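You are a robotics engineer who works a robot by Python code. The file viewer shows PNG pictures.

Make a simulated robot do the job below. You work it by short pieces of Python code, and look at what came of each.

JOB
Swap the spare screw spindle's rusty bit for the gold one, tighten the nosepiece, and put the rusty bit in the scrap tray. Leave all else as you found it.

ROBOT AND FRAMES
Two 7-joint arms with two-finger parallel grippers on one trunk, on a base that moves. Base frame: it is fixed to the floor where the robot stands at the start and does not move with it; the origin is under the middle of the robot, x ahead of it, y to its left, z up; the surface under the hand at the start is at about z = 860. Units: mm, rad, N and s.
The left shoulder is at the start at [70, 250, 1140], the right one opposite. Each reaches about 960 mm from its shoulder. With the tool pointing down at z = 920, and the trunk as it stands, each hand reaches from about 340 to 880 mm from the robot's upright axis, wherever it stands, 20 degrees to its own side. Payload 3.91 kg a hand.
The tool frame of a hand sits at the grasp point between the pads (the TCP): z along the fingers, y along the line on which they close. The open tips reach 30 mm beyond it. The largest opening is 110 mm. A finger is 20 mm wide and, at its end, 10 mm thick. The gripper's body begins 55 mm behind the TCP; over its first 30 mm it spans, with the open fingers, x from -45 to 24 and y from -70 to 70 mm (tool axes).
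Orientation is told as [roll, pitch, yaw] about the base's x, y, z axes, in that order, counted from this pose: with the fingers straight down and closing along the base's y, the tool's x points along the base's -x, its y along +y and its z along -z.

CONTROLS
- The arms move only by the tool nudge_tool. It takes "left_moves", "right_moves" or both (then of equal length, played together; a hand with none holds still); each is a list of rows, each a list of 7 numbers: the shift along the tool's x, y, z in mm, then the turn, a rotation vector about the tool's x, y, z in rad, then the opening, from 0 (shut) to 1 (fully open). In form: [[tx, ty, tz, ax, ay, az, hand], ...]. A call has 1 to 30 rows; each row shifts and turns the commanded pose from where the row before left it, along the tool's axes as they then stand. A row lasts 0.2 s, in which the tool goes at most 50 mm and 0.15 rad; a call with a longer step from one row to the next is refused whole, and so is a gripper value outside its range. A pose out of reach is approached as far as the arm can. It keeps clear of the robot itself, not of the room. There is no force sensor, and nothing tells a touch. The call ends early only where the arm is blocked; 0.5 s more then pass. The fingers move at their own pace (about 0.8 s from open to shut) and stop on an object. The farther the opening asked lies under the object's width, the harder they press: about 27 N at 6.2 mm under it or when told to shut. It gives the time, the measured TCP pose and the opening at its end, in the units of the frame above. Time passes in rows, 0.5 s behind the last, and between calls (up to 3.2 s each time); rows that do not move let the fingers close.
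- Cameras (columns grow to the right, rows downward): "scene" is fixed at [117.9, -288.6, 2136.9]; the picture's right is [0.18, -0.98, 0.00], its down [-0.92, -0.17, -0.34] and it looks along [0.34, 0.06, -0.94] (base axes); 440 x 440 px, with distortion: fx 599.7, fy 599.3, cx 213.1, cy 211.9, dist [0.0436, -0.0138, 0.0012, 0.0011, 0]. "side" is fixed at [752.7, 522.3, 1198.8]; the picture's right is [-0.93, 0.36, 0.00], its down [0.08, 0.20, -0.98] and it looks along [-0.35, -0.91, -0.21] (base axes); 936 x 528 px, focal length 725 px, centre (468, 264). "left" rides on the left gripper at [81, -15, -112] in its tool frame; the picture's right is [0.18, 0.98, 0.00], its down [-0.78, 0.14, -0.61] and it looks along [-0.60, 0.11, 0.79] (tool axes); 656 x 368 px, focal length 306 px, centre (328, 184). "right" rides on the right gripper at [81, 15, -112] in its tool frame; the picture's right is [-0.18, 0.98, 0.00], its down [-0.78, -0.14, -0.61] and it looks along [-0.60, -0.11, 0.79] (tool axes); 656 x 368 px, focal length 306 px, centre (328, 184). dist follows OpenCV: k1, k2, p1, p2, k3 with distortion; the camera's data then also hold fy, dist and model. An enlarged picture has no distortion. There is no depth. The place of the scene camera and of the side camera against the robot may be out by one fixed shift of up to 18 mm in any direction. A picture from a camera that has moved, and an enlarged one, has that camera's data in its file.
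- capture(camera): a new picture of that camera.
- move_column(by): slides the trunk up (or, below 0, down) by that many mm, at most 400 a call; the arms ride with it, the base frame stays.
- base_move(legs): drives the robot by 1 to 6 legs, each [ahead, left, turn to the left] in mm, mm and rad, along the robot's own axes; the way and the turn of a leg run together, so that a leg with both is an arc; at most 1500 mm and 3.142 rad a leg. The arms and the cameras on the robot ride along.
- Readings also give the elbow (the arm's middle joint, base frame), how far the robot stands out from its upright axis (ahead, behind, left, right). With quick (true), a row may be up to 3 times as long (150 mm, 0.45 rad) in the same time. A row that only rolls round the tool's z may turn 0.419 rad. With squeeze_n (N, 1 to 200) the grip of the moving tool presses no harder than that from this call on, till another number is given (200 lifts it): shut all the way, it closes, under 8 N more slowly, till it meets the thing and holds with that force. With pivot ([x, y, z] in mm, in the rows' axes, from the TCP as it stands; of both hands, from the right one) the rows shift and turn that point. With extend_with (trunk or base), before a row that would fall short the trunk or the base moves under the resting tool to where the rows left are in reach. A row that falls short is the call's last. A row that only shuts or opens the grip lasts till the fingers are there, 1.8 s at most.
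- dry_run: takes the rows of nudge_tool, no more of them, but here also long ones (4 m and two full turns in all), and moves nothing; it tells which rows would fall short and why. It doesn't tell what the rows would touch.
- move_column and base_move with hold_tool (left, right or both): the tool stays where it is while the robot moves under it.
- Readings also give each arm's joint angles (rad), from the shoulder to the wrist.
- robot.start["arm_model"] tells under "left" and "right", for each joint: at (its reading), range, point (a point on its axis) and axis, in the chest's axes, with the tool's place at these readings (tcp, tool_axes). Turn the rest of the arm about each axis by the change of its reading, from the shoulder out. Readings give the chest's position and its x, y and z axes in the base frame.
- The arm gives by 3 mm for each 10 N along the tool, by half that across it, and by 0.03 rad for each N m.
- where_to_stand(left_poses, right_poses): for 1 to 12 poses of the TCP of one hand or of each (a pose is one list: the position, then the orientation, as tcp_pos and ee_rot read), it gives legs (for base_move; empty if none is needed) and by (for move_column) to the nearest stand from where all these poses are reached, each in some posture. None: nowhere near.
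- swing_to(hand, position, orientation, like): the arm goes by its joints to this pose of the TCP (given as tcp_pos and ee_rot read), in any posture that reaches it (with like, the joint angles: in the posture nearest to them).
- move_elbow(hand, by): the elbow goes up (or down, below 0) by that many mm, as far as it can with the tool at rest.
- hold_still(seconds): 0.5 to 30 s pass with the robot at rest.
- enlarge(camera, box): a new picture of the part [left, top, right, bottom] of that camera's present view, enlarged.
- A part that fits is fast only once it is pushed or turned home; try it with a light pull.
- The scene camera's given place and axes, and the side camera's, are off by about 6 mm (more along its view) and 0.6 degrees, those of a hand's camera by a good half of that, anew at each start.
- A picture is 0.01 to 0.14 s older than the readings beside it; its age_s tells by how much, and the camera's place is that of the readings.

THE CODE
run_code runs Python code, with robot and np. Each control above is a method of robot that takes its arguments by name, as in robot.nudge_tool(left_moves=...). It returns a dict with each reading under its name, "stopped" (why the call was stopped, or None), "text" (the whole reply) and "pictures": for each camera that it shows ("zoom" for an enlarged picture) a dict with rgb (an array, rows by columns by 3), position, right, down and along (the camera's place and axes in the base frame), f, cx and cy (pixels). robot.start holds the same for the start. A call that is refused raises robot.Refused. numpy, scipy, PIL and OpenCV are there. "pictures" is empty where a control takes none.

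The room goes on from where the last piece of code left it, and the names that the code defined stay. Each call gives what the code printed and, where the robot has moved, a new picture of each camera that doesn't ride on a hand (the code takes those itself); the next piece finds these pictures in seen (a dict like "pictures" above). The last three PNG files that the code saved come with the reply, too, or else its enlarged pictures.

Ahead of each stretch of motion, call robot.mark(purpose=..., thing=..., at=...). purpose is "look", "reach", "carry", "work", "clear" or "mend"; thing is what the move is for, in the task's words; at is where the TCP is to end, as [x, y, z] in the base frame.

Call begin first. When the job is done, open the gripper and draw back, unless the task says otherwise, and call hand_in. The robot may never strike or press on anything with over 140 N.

Request:
begin()

```text
The code runs in /workdir/runs/start0.
time_s: 0.0
left_tcp_pos: [575.6, 49.7, 1125.9]
left_ee_rot: [0.001, 0.001, 0.0]
left_opening: 110.0
left_joint angles: [1.662, 0.358, -1.223, 1.592, -1.475, 1.946, -1.876]
left_elbow: [448.4, 372.1, 1180.3]
right_tcp_pos: [430.6, -413.8, 1131.4]
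right_ee_rot: [-0.001, -0.001, 0.003]
right_opening: 110.2
right_joint angles: [1.695, 1.339, -1.169, 2.053, -1.286, 2.011, -2.358]
right_elbow: [177.8, -632.8, 1161.3]
trunk travel left (down, up): [-575.0, 365.0]
robot x, y, heading: [-2.8, -2.2, -0.001]
stands out: [625.0, 290.0, 450.0, 714.0]
chest position: [3.6, -1.1, 1139.7]
chest axes: [[1.0, 0.0, -0.0036], [0.0, 1.0, 0.0014], [0.0036, -0.0014, 1.0]]
at 0 s; pictures: scene, side
```

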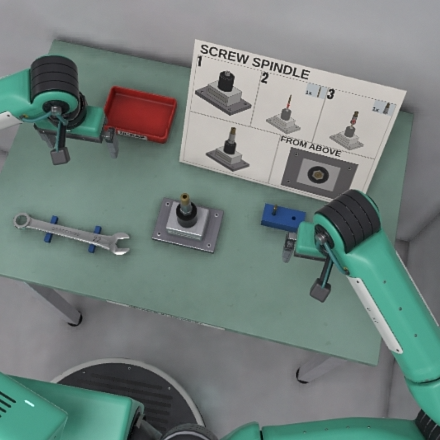

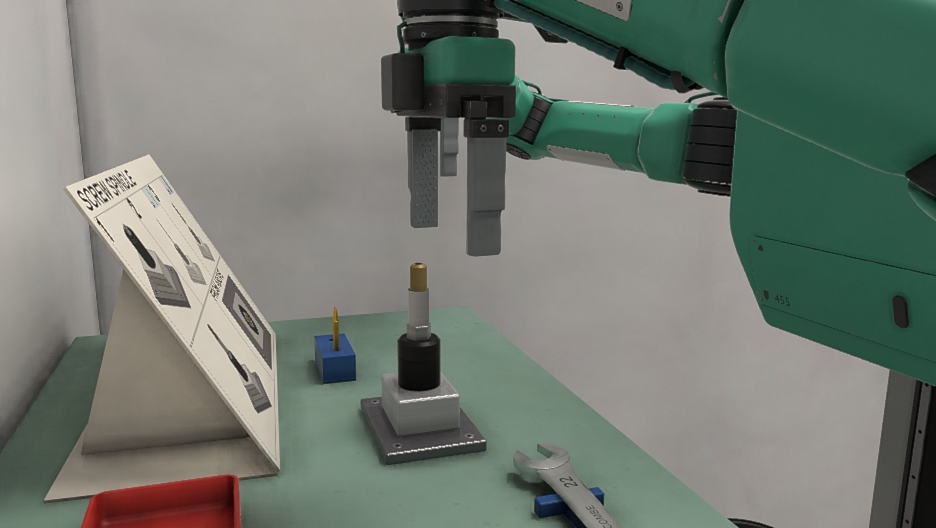

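```python
from PIL import Image
import cv2
print(robot.start.keys())
def sv(p,name):
    Image.fromarray(p['rgb']).save(name)
r=robot.enlarge(camera='scene',box=[175,30,415,210]); sv(r['pictures']['zoom'],'a.png'); print(r['text'])
r=robot.enlarge(camera='side',box=[340,240,520,470]); sv(r['pictures']['zoom'],'b.png')
r=robot.enlarge(camera='scene',box=[140,170,240,270]); sv(r['pictures']['zoom'],'c.png')
print({k:v for k,v in r['pictures']['zoom'].items() if k!='rgb'})
print(robot.start['arm_model'])
```

```text
dict_keys(['stopped', 'text', 'time_s', 'left_tcp_pos', 'left_ee_rot', 'left_opening', 'left_joint angles', 'left_elbow', 'right_tcp_pos', 'right_ee_rot', 'right_opening', 'right_joint angles', 'right_elbow', 'trunk travel left (down, up)', 'robot x, y, heading', 'stands out', 'chest position', 'chest axes', 'pictures', 'arm_model'])
1.84 times; it has an f, cx and cy of its own
{'position': array([ 117.9, -288.6, 2136.9]), 'right': array([ 0.1778, -0.9841,  0.    ]), 'down': array([-0.9239, -0.167 , -0.3444]), 'along': array([ 0.3389,  0.0612, -0.9388]), 'f': 2638.3, 'cx': 321.6, 'cy': 184.4, 'age_s': 0.104}
{'left': {'at': [1.66068, 0.35849, -1.22365, 1.59087, -1.47498, 1.94517, -1.87623], 'range': [[-1.15192, 2.96706], [-0.40143, 2.56563], [-2.56563, 2.56563], [0.03491, 2.51327], [-2.86234, 2.86234], [-2.00713, 2.00713], [-3.00197, 3.00197]], 'point': [[65.9, 176.0, 0.3], [65.9, 251.6, 0.2], [177.8, 293.7, 10.7], [444.8, 374.3, 42.4], [496.4, 276.0, 88.0], [566.3, 52.8, 180.8], [566.7, 52.7, 125.8]], 'axis': [[0.0, -1.0, 0.0014], [-0.0934, 0.0014, 0.9956], [-0.9323, -0.3509, -0.087], [0.2067, -0.3199, -0.9246], [-0.2778, 0.8869, -0.369], [0.9536, 0.301, 0.0056], [-0.0064, 0.0017, 1.0]], 'slides': [False, False, False, False, False, False, False], 'tcp': [567.6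, 52.5, -9.2], 'tool_axes': [[-1.0, -0.0004, -0.0064], [-0.0004, 1.0, -0.0017], [0.0064, -0.0017, -1.0]]}, 'right': {'at': [1.69402, 1.33867, -1.16989, 2.05321, -1.28701, 2.01132, -2.35864], 'range': [[-1.15192, 2.96706], [-0.40143, 2.56563], [-2.56563, 2.56563], [0.03491, 2.51327], [-2.86234, 2.86234], [-2.00713, 2.00713], [-3.00197, 3.00197]], 'point': [[65.9, -172.8, 0.8], [65.9, -248.4, 0.9], [93.3, -365.2, 4.6], [174.0, -633.4, 23.1], [261.3, -573.0, 79.1], [421.8, -412.0, 187.0], [422.1, -412.2, 132.0]], 'axis': [[0.0, -1.0, 0.0014], [0.1265, -0.0014, -0.992], [0.2282, -0.9731, 0.0304], [-0.4932, -0.0886, 0.8654], [0.6378, 0.6397, 0.429], [-0.706, 0.7082, -0.0063], [0.0065, -0.0024, -1.0]], 'slides': [False, False, False, False, False, False, False], 'tcp': [423.0, -412.5, -3.0], 'tool_axes': [[-1.0, -0.0009, -0.0065], [-0.0009, 1.0, -0.0024], [0.0065, -0.0024, -1.0]]}}
at 0 s; pictures: a.png, b.png, c.png
```

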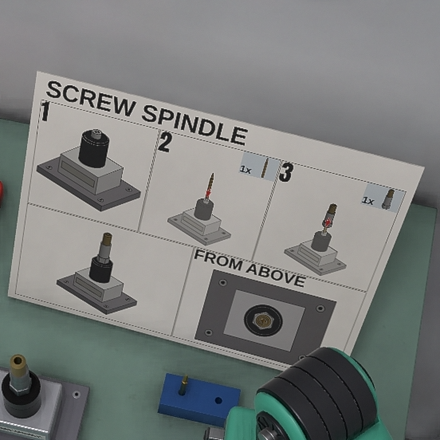

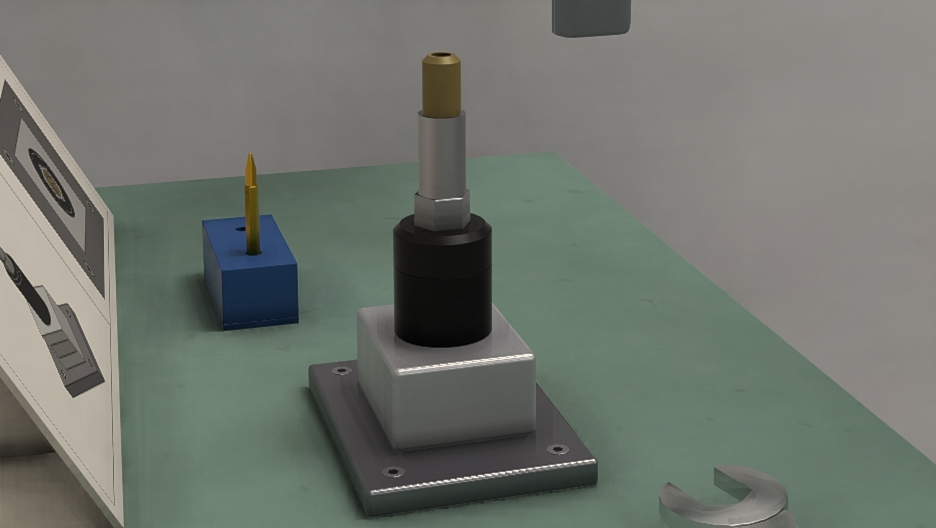

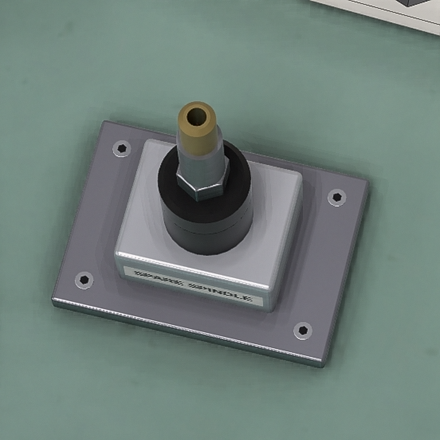

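```python
def zoom(cam,box,name=None):
    r=robot.enlarge(camera=cam,box=box); p=r['pictures']['zoom']
    if name: sv(p,name)
    return p
a=zoom('scene',[190,55,270,135]);b=zoom('scene',[255,70,335,150]);c=zoom('scene',[320,85,400,165])
d=zoom('scene',[185,110,265,190]);e=zoom('scene',[275,130,365,220]);
Image.fromarray(np.hstack([a['rgb'],b['rgb'],c['rgb']])).save('a.png')
f=zoom('scene',[250,185,320,255])
Image.fromarray(np.hstack([d['rgb'],e['rgb'],f['rgb']])).save('b.png')
a=zoom('scene',[5,170,145,310]);b=zoom('scene',[95,70,185,160]);c=zoom('scene',[90,215,140,265])
Image.fromarray(np.hstack([a['rgb'],b['rgb'],c['rgb']])).save('c.png')
```

```text
at 0 s; pictures: a.png, b.png, c.png
```

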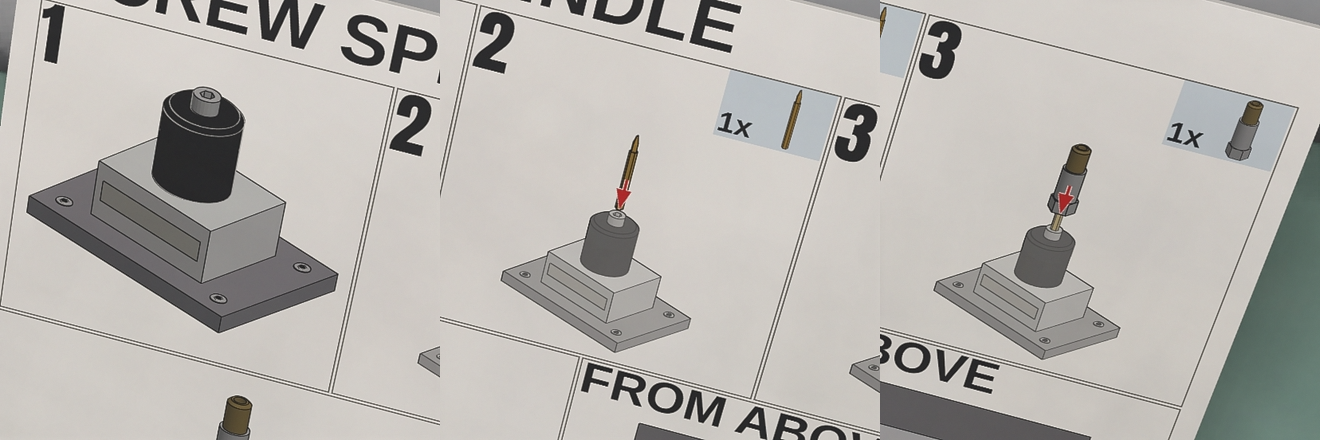

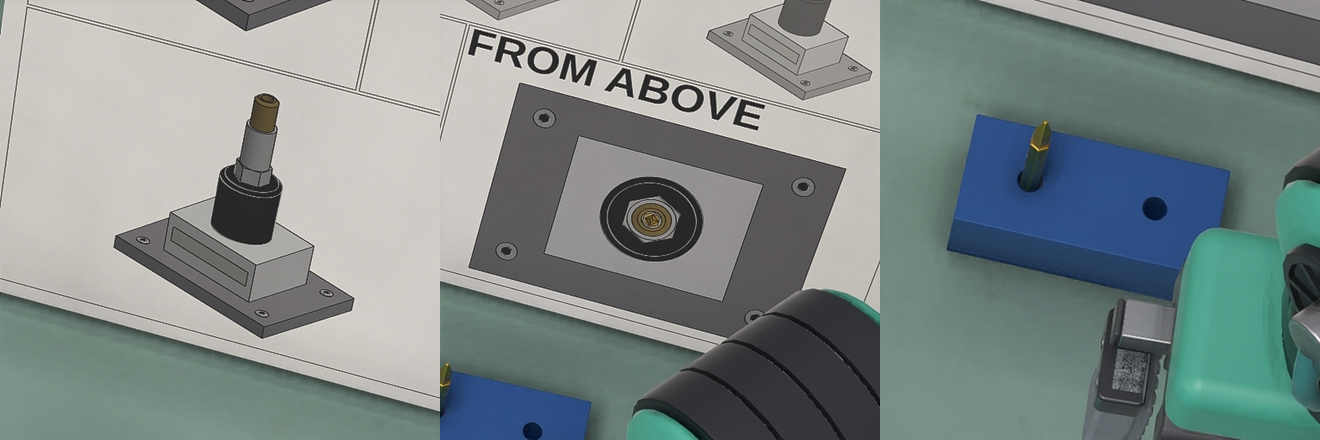

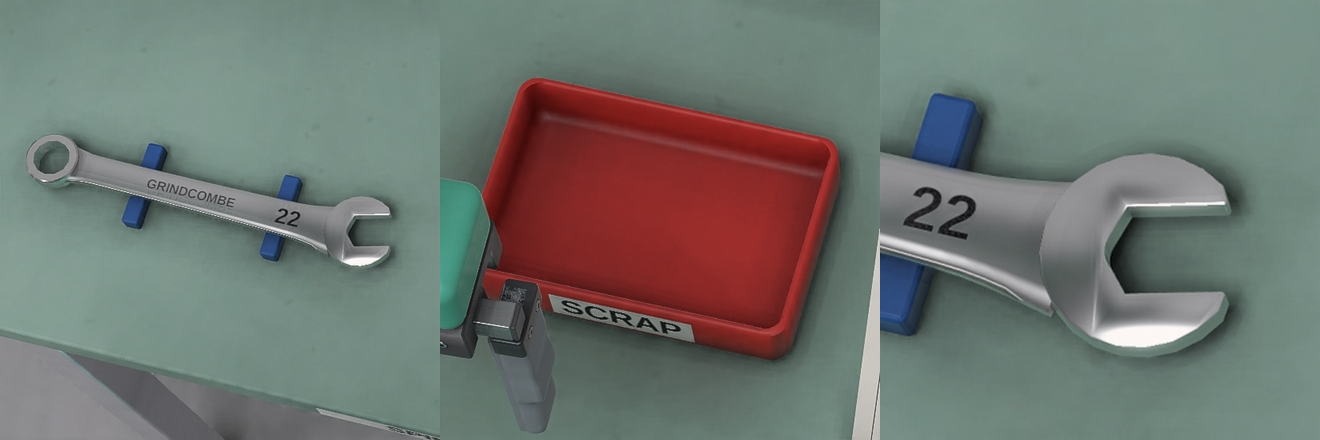

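```python
L0=robot.capture(camera='left')['pictures']['left']; sv(L0,'a.png')
R0=robot.capture(camera='right')['pictures']['right']; sv(R0,'b.png')
print({k:v for k,v in L0.items() if k!='rgb'})
print({k:v for k,v in R0.items() if k!='rgb'})
print({k:v for k,v in robot.start['pictures']['scene'].items() if k!='rgb'})
print({k:v for k,v in robot.start['pictures']['side'].items() if k!='rgb'})
zoom('side',[60,150,300,480],'c.png')
```

```text
{'position': array([ 495. ,   35.1, 1238.6]), 'right': array([-0.1784,  0.9839,  0.002 ]), 'down': array([0.7763, 0.1395, 0.6147]), 'along': array([ 0.6045,  0.1112, -0.7888]), 'f': 306.2, 'cx': 328.0, 'cy': 184.0, 'age_s': 0.03}
{'position': array([ 350.5, -401.4, 1244.8]), 'right': array([0.1784, 0.984 , 0.0016]), 'down': array([ 0.7756, -0.1417,  0.615 ]), 'along': array([ 0.6054, -0.1085, -0.7885]), 'f': 306.2, 'cx': 328.0, 'cy': 184.0, 'age_s': 0.048}
{'position': array([ 117.9, -288.6, 2136.9]), 'right': array([ 0.1778, -0.9841,  0.    ]), 'down': array([-0.9239, -0.167 , -0.3444]), 'along': array([ 0.3389,  0.0612, -0.9388]), 'f': 599.7, 'cx': 213.1, 'cy': 211.9, 'fy': 599.3, 'dist': array([ 0.0436, -0.0138,  0.0012,  0.0011,  0.    ]), 'model': 'radial', 'age_s': 0.104}
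{'position': array([ 752.7,  522.3, 1198.8]), 'right': array([-0.9321,  0.3622,  0.    ]), 'down': array([ 0.0767,  0.1974, -0.9773]), 'along': array([-0.354 , -0.911 , -0.2117]), 'f': 725.3, 'cx': 468.0, 'cy': 264.0, 'age_s': 0.093}
at 0 s; pictures: a.png, b.png, c.png
```

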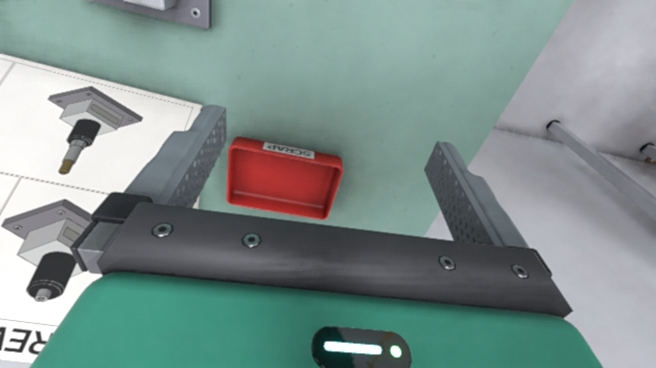

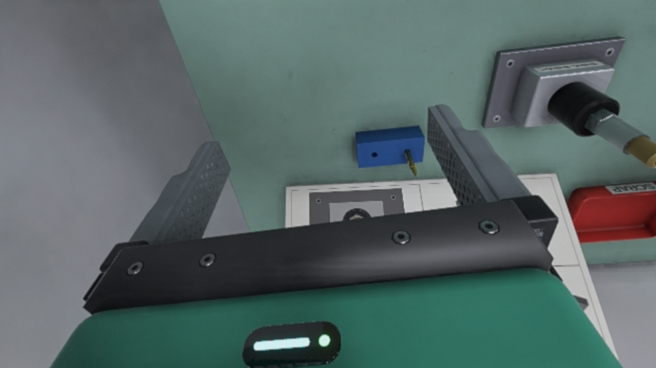

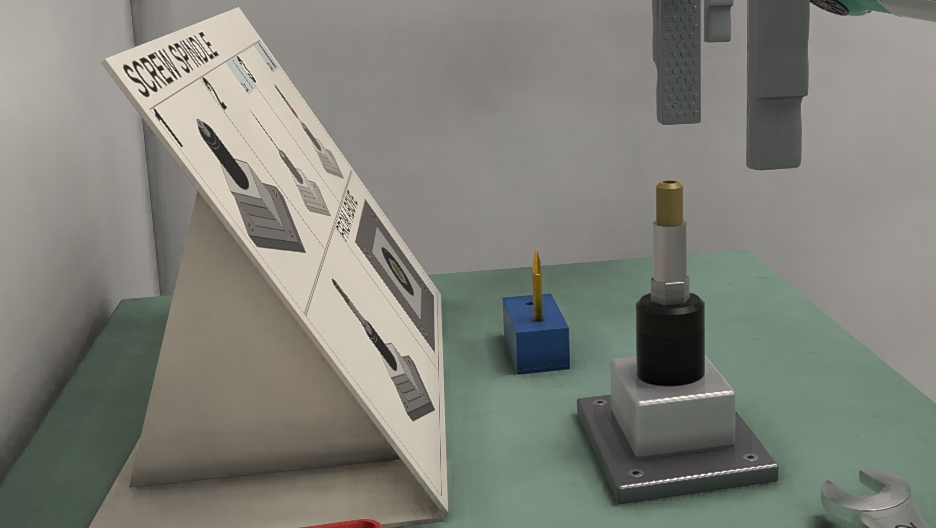

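```python
from scipy.spatial.transform import Rotation as Rot
from scipy.optimize import least_squares
def ray(p,u,v):
    if 'dist' in p:
        K=np.array([[p['f'],0,p['cx']],[0,p['fy'],p['cy']],[0,0,1]])
        x,y=cv2.undistortPoints(np.array([[[u,v]]],float),K,np.array(p['dist']))[0,0]
    else:
        x=(u-p['cx'])/p['f'];y=(v-p['cy'])/p['f']
    d=p['right']*x+p['down']*y+p['along']
    return np.array(p['position']),d/np.linalg.norm(d)
def proj(p,X):
    d=np.array(X,float)-p['position']
    x=d@p['right']/(d@p['along']);y=d@p['down']/(d@p['along'])
    if 'dist' in p:
        k1,k2,p1,p2,k3=p['dist'];r2=x*x+y*y
        s=1+k1*r2+k2*r2*r2
        x,y=x*s+2*p1*x*y+p2*(r2+2*x*x),y*s+p1*(r2+2*y*y)+2*p2*x*y
    return np.array([p['cx']+p['f']*x,p['cy']+p.get('fy',p['f'])*y])
def atz(p,u,v,z):
    o,d=ray(p,u,v);return o+d*(z-o[2])/d[2]
def tri(*obs):
    A=np.zeros((3,3));b=np.zeros(3);rs=[ray(*o) for o in obs]
    for o,d in rs:
        M=np.eye(3)-np.outer(d,d);A+=M;b+=M@o
    X=np.linalg.solve(A,b)
    return X,[float(np.linalg.norm(np.cross(X-o,d))) for o,d in rs]
np.set_printoptions(precision=2,suppress=True,linewidth=150)
def big(p,name,s=2):
    im=Image.fromarray(p['rgb']);im.resize((int(im.width*s),int(im.height*s)),Image.LANCZOS).save(name)
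Z={}
Z['r_sp']=zoom('right',[470,20,656,190]);big(Z['r_sp'],'a.png')
Z['r_bit']=zoom('right',[340,110,440,190]);big(Z['r_bit'],'b.png')
Z['l_sp']=zoom('left',[90,0,230,80]);big(Z['l_sp'],'c.png')
for k in Z: print(k,Z[k]['f'],Z[k]['cx'],Z[k]['cy'],Z[k]['rgb'].shape)
```

```text
r_sp 662.9 -54.0 355.0 (368, 656, 3)
r_bit 1408.6 42.8 340.4 (368, 656, 3)
l_sp 1408.6 1100.8 846.4 (368, 656, 3)
at 0 s; pictures: a.png, b.png, c.png
```

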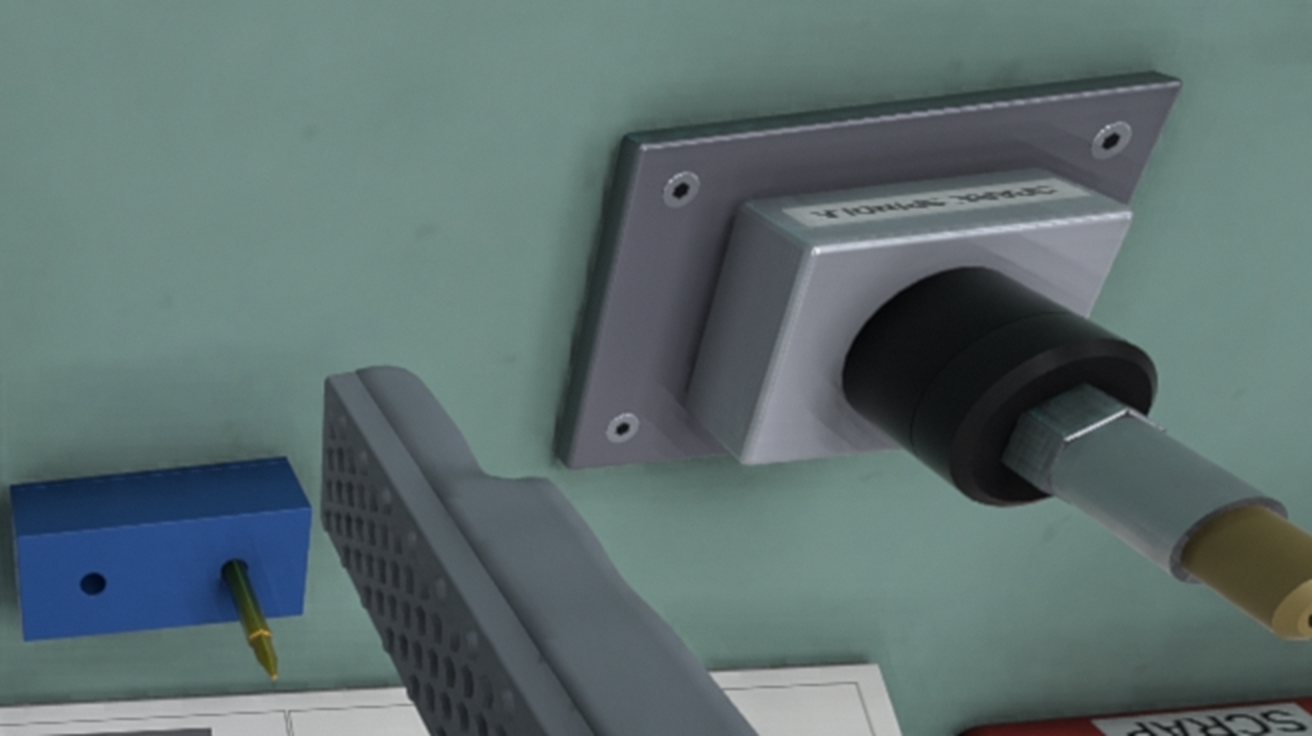

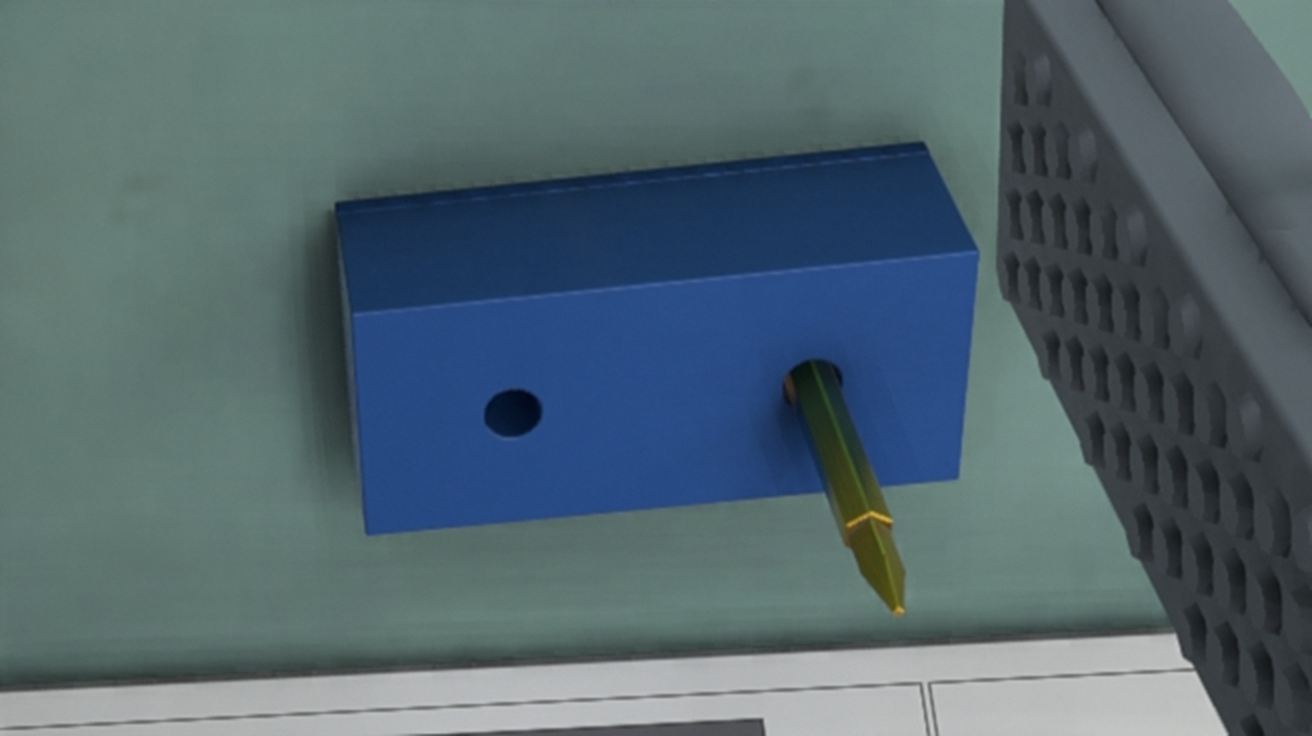

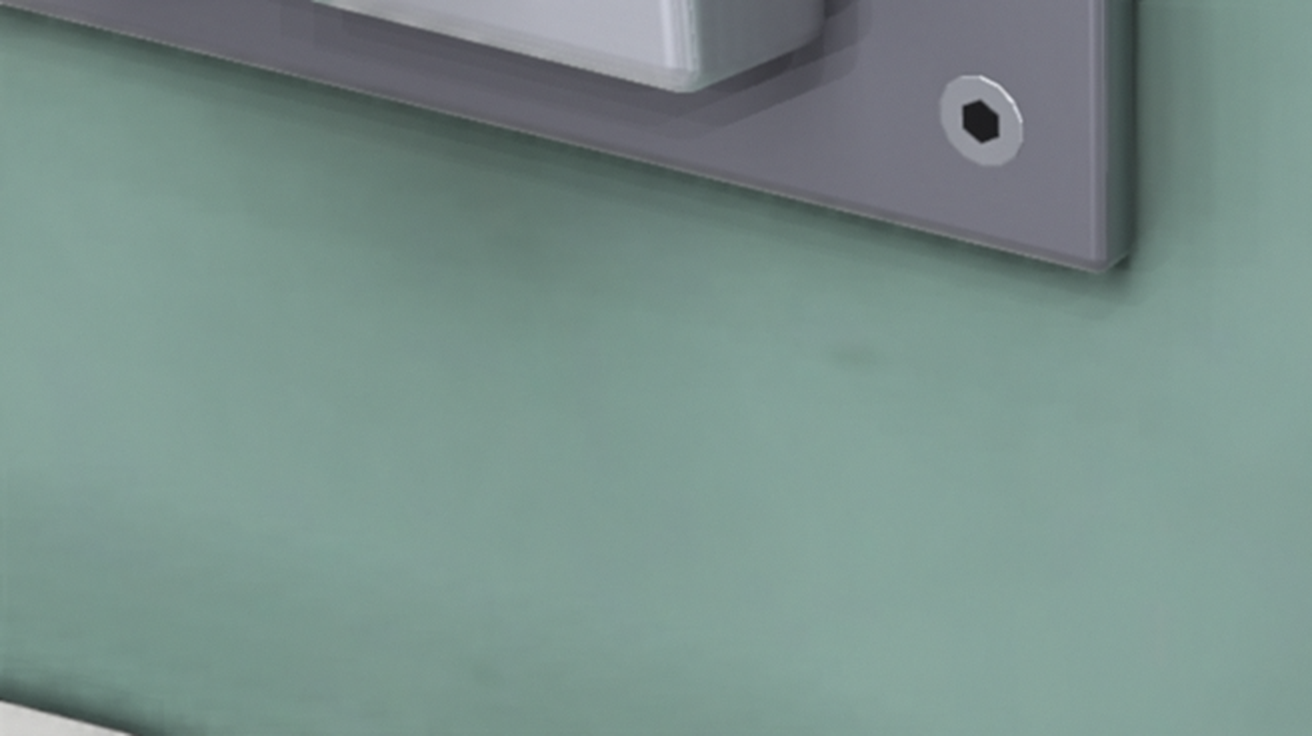

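```python
Z['s_sp']=zoom('scene',[148,185,228,265]);big(Z['s_sp'],'a.png',2.5)
Z['d_top']=zoom('side',[345,255,495,355]);big(Z['d_top'],'b.png',1.5)
Z['d_pl']=zoom('side',[345,370,495,470]);big(Z['d_pl'],'c.png',1.5)
for k in Z: print(k,Z[k]['f'],Z[k]['cx'],Z[k]['cy'],Z[k]['rgb'].shape)
```

```text
r_sp 662.9 -54.0 355.0 (368, 656, 3)
r_bit 1408.6 42.8 340.4 (368, 656, 3)
l_sp 1408.6 1100.8 846.4 (368, 656, 3)
s_sp 3297.2 357.8 147.8 (440, 440, 3)
d_top 3829.8 721.4 47.5 (528, 936, 3)
d_pl 3829.8 721.4 -559.7 (528, 936, 3)
at 0 s; pictures: a.png, b.png, c.png
```

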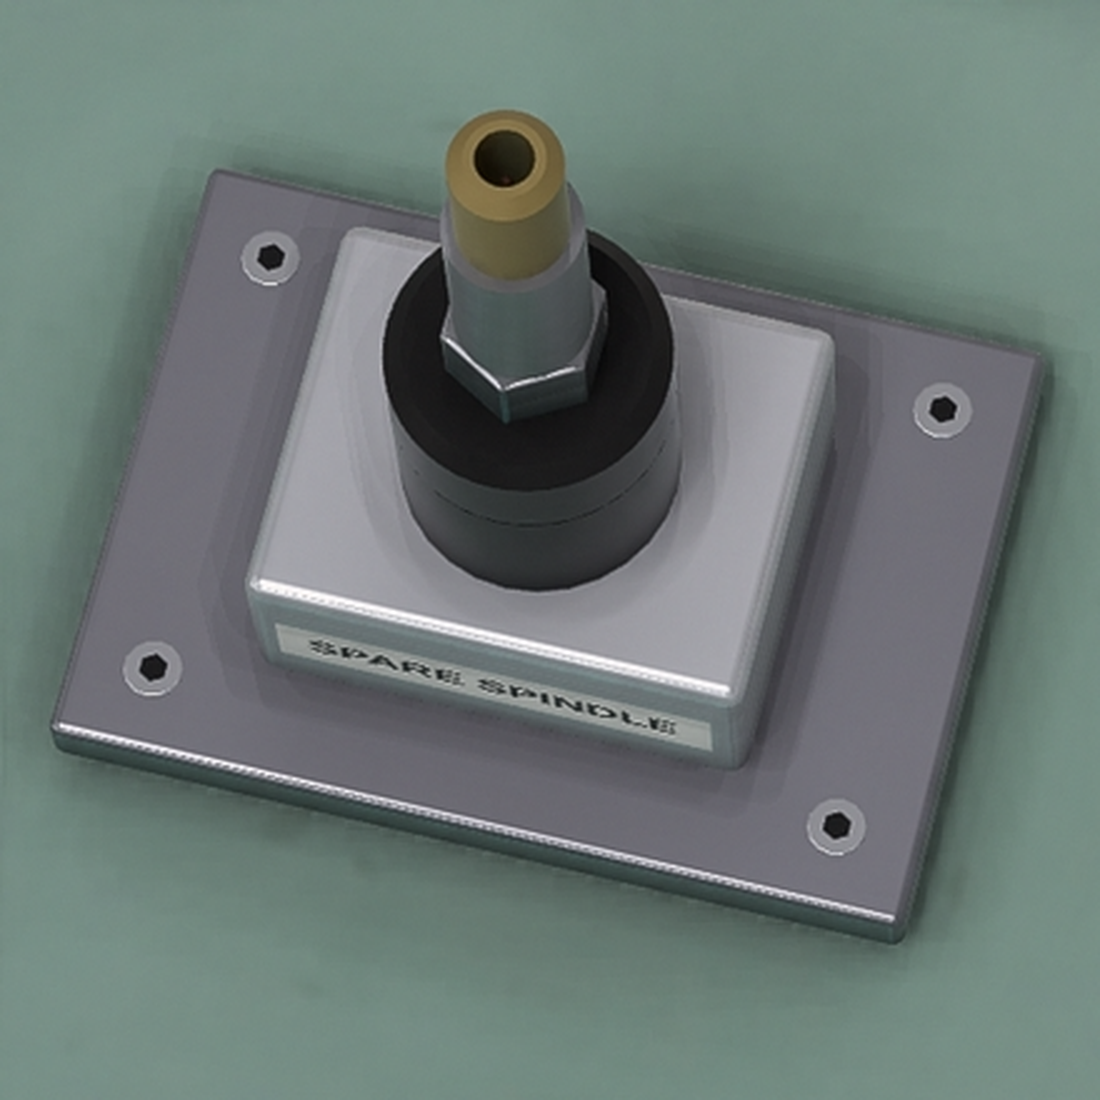

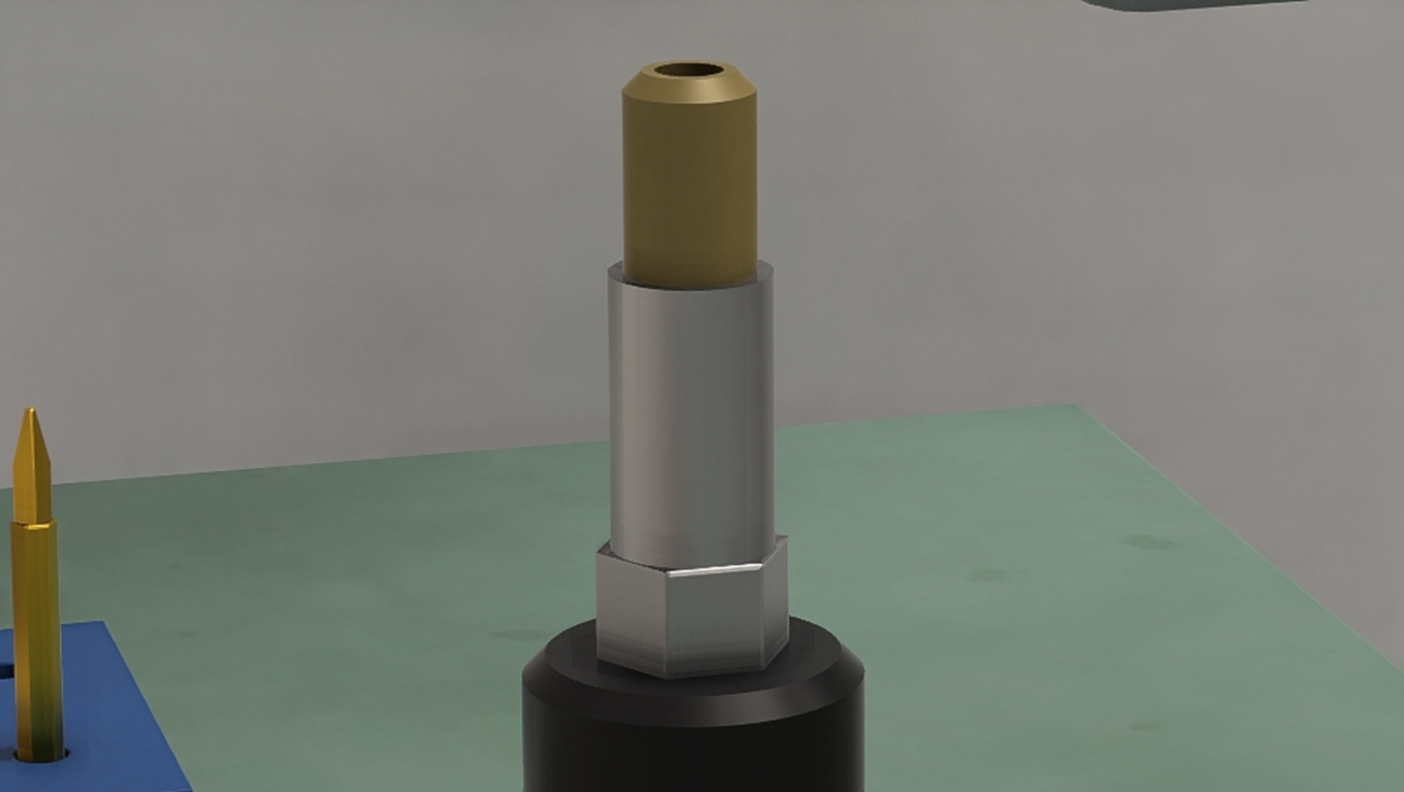

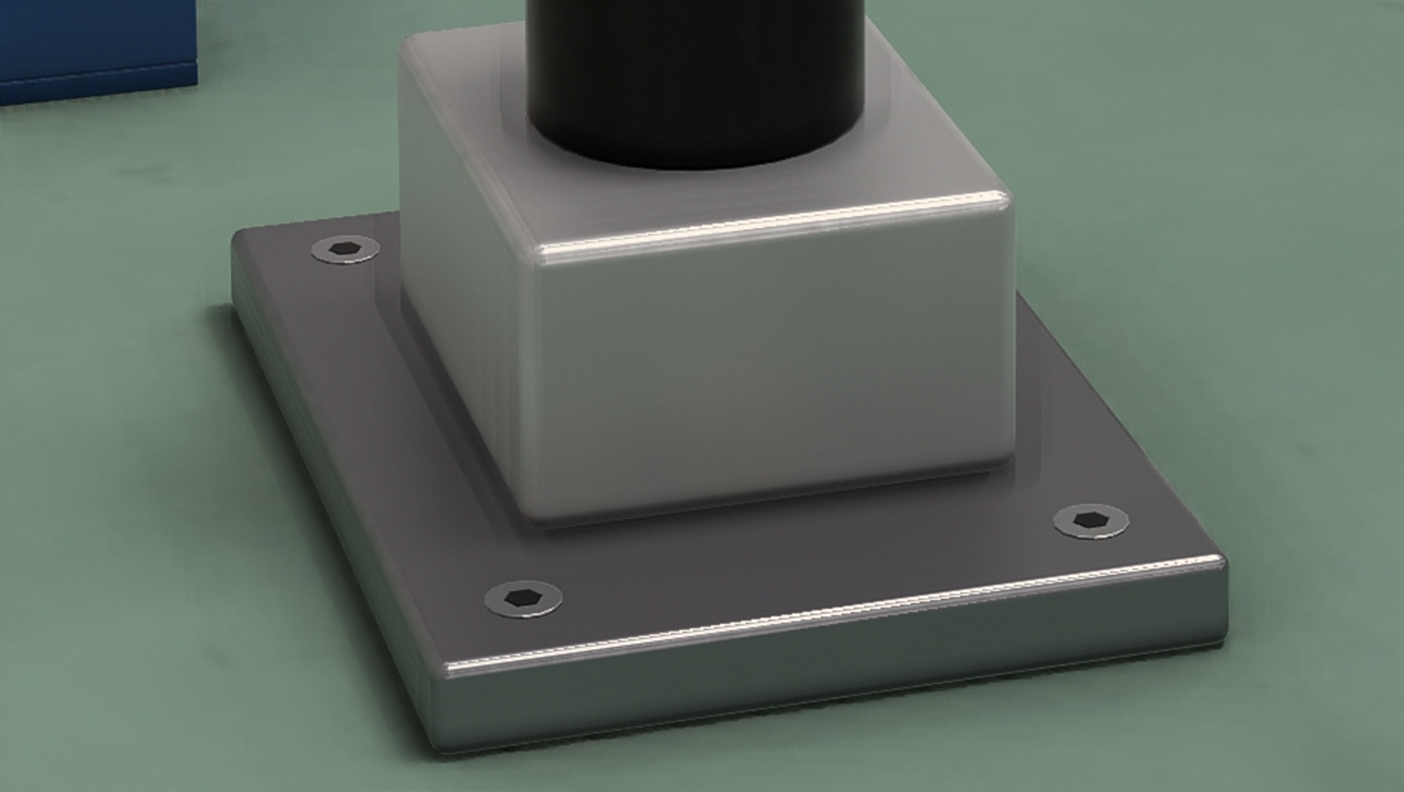

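```python
Z['s_bit']=zoom('scene',[250,190,324,264]);big(Z['s_bit'],'a.png',2.5)
Z['d_bit']=zoom('side',[260,298,416,386]);big(Z['d_bit'],'b.png',1.5)
Z['d_fing']=zoom('side',[360,150,555,260]);big(Z['d_fing'],'c.png',1.5)
```

```text
at 0 s; pictures: a.png, b.png, c.png
```

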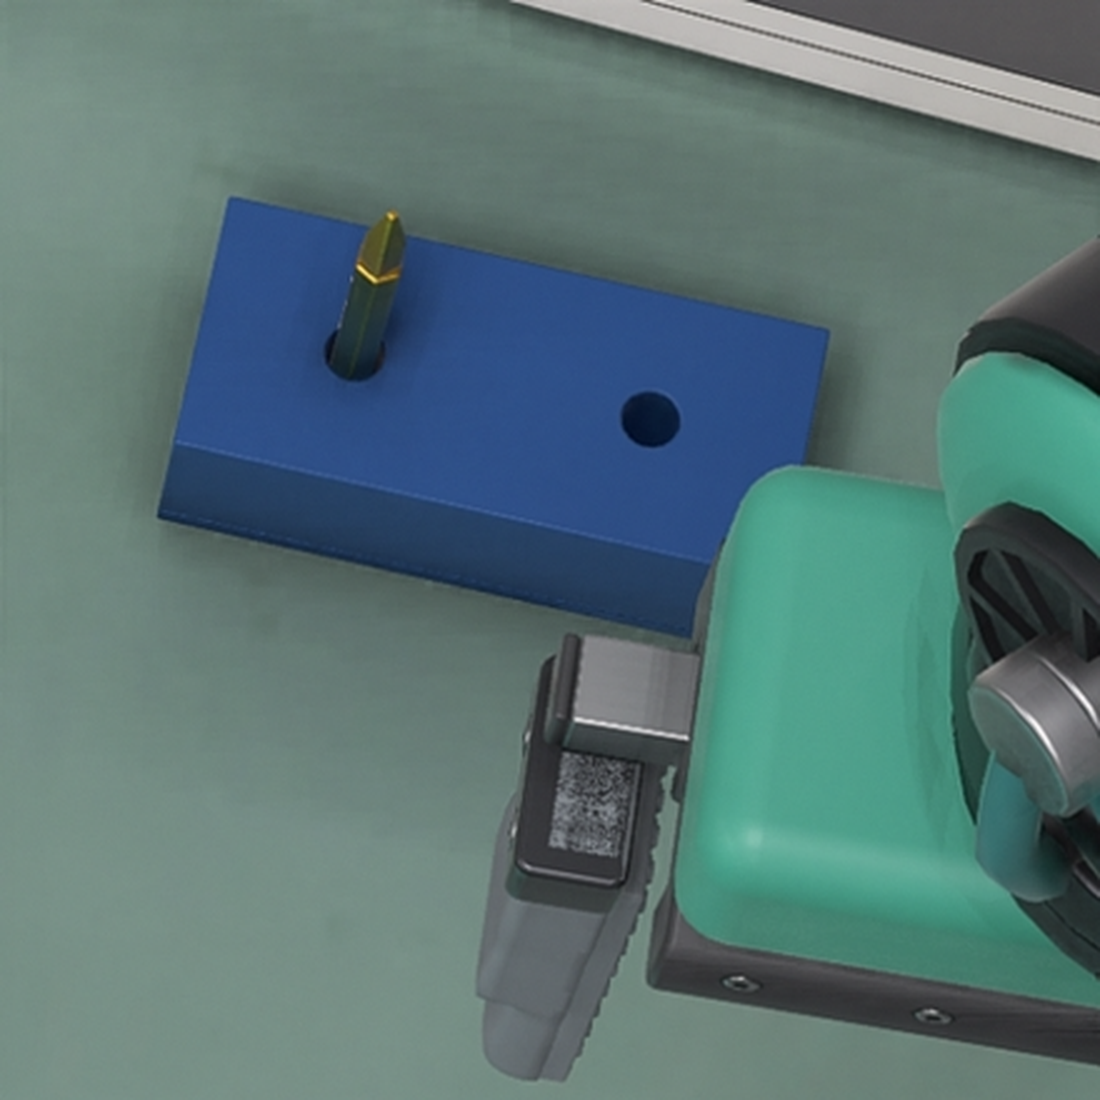

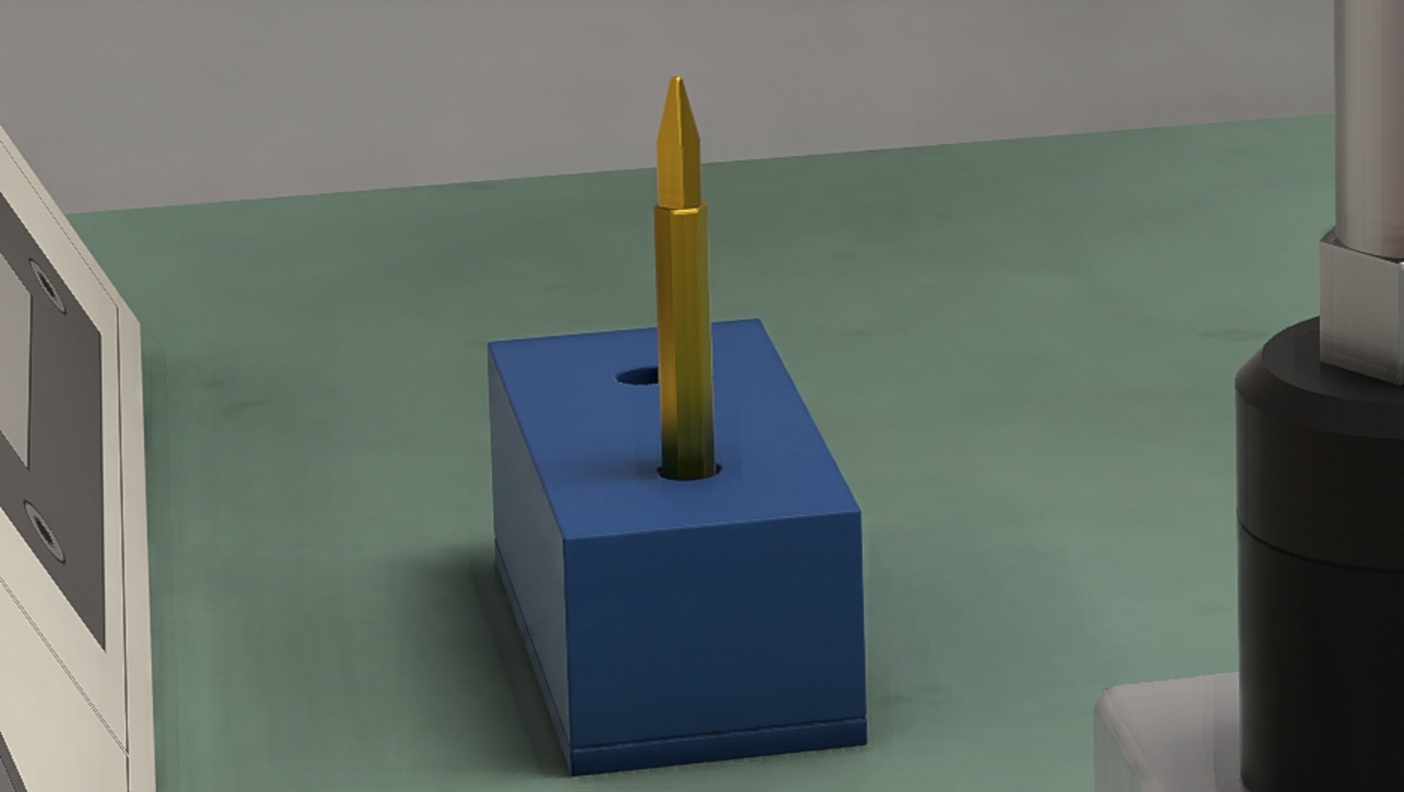

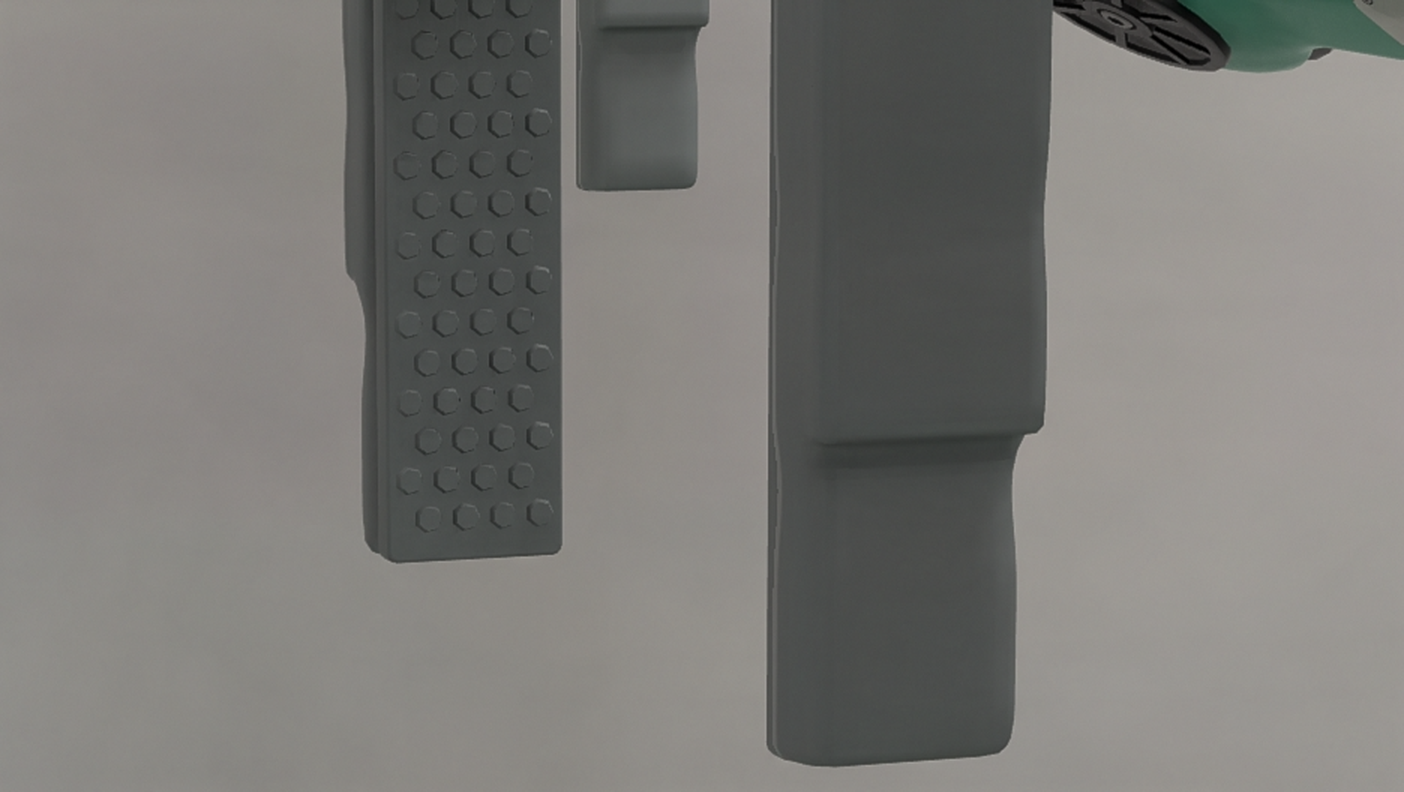

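```python
Z['s_w1']=zoom('scene',[70,205,144,279]);big(Z['s_w1'],'a.png',2.5)
Z['s_w2']=zoom('scene',[5,190,79,264]);big(Z['s_w2'],'b.png',2.5)
Z['d_w']=zoom('side',[490,438,650,528]);big(Z['d_w'],'c.png',1.5)
```

```text
at 0 s; pictures: a.png, b.png, c.png
```

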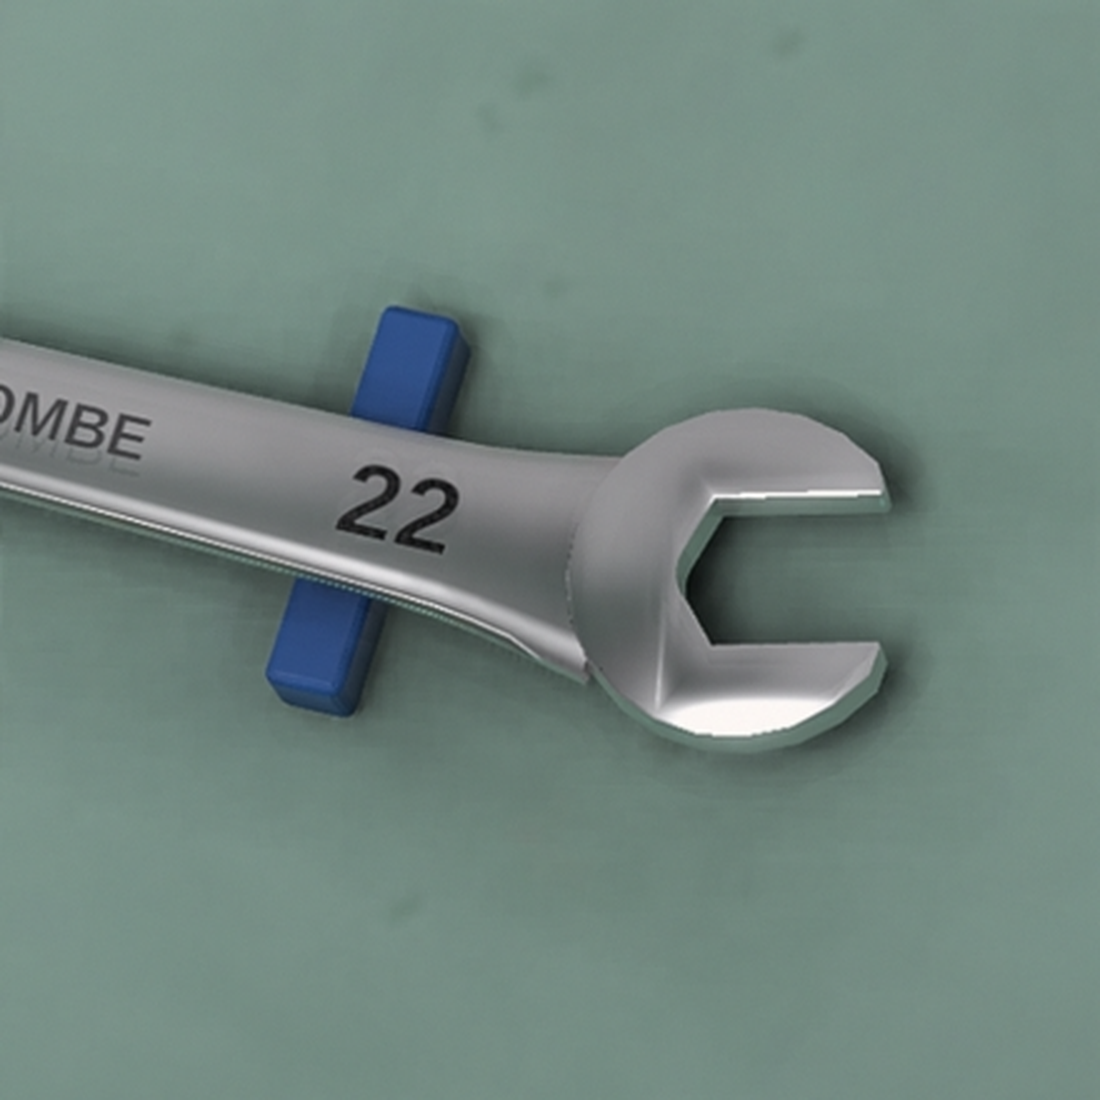

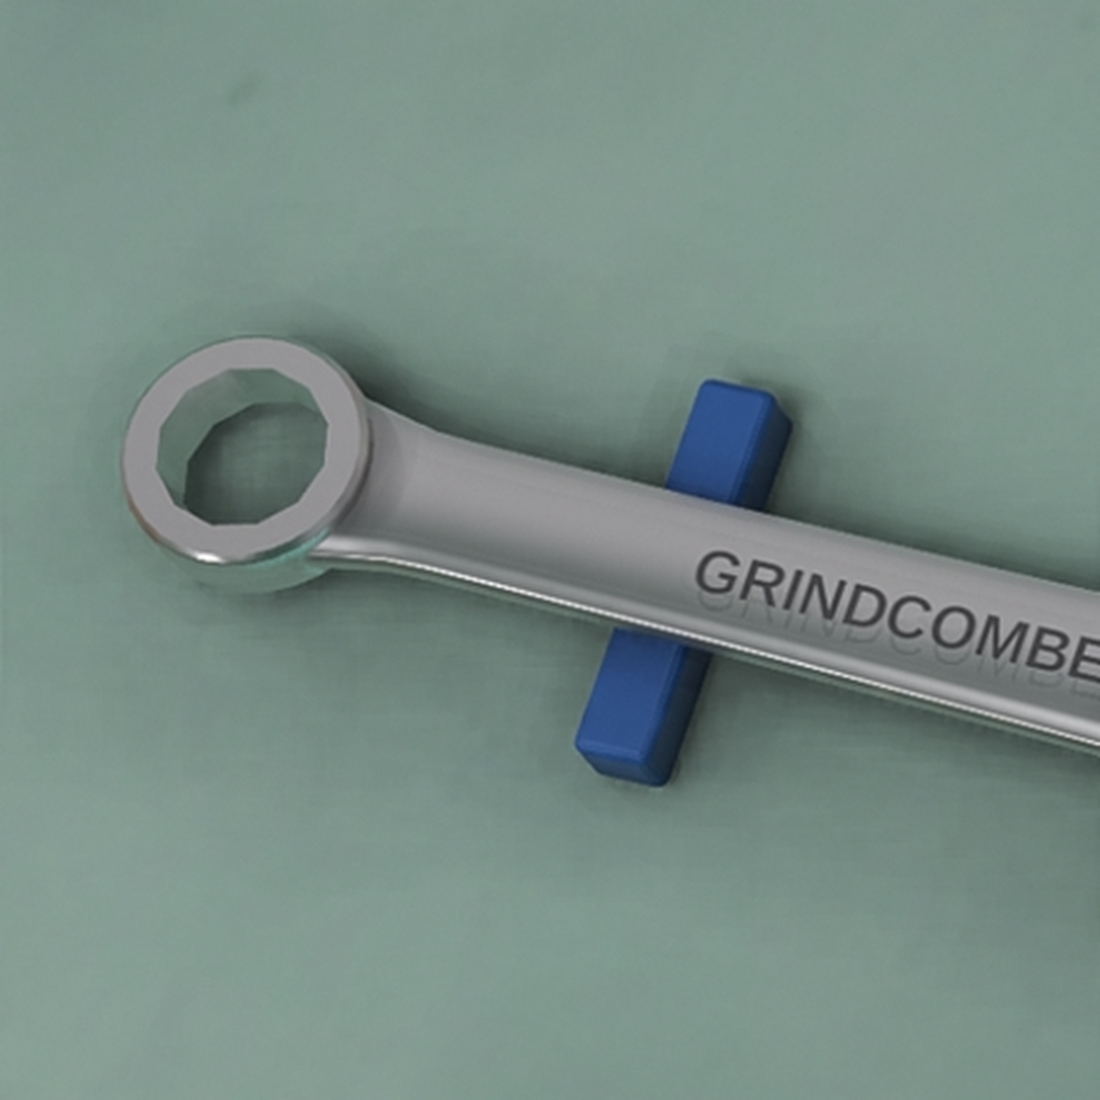

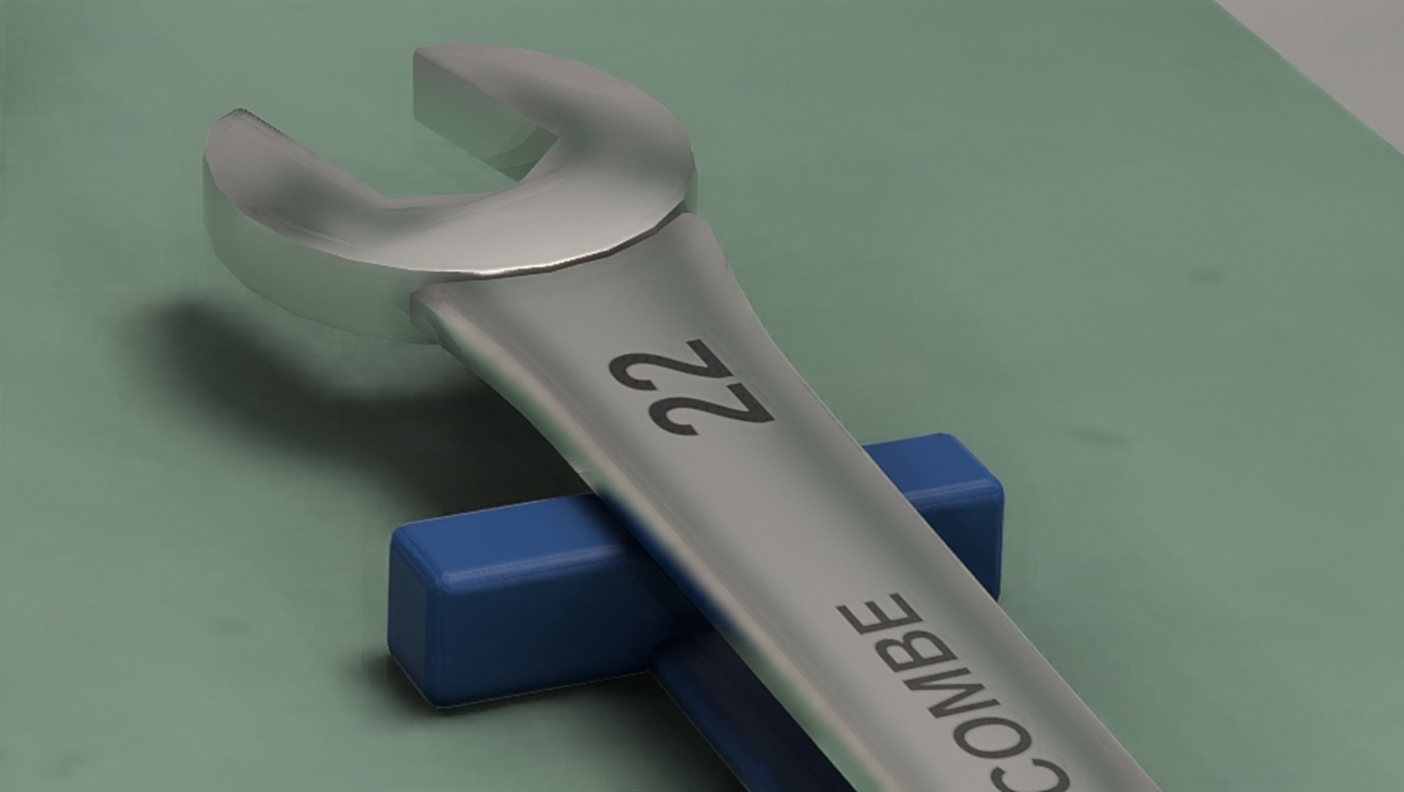

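```python
Z['s_tr']=zoom('scene',[95,75,195,175]);big(Z['s_tr'],'a.png',2.5)
Z['l_tr']=zoom('left',[150,90,380,225]);big(Z['l_tr'],'b.png',2)
Z['l_full']=L0;big(L0,'c.png',2)
```

```text
at 0 s; pictures: a.png, b.png, c.png
```

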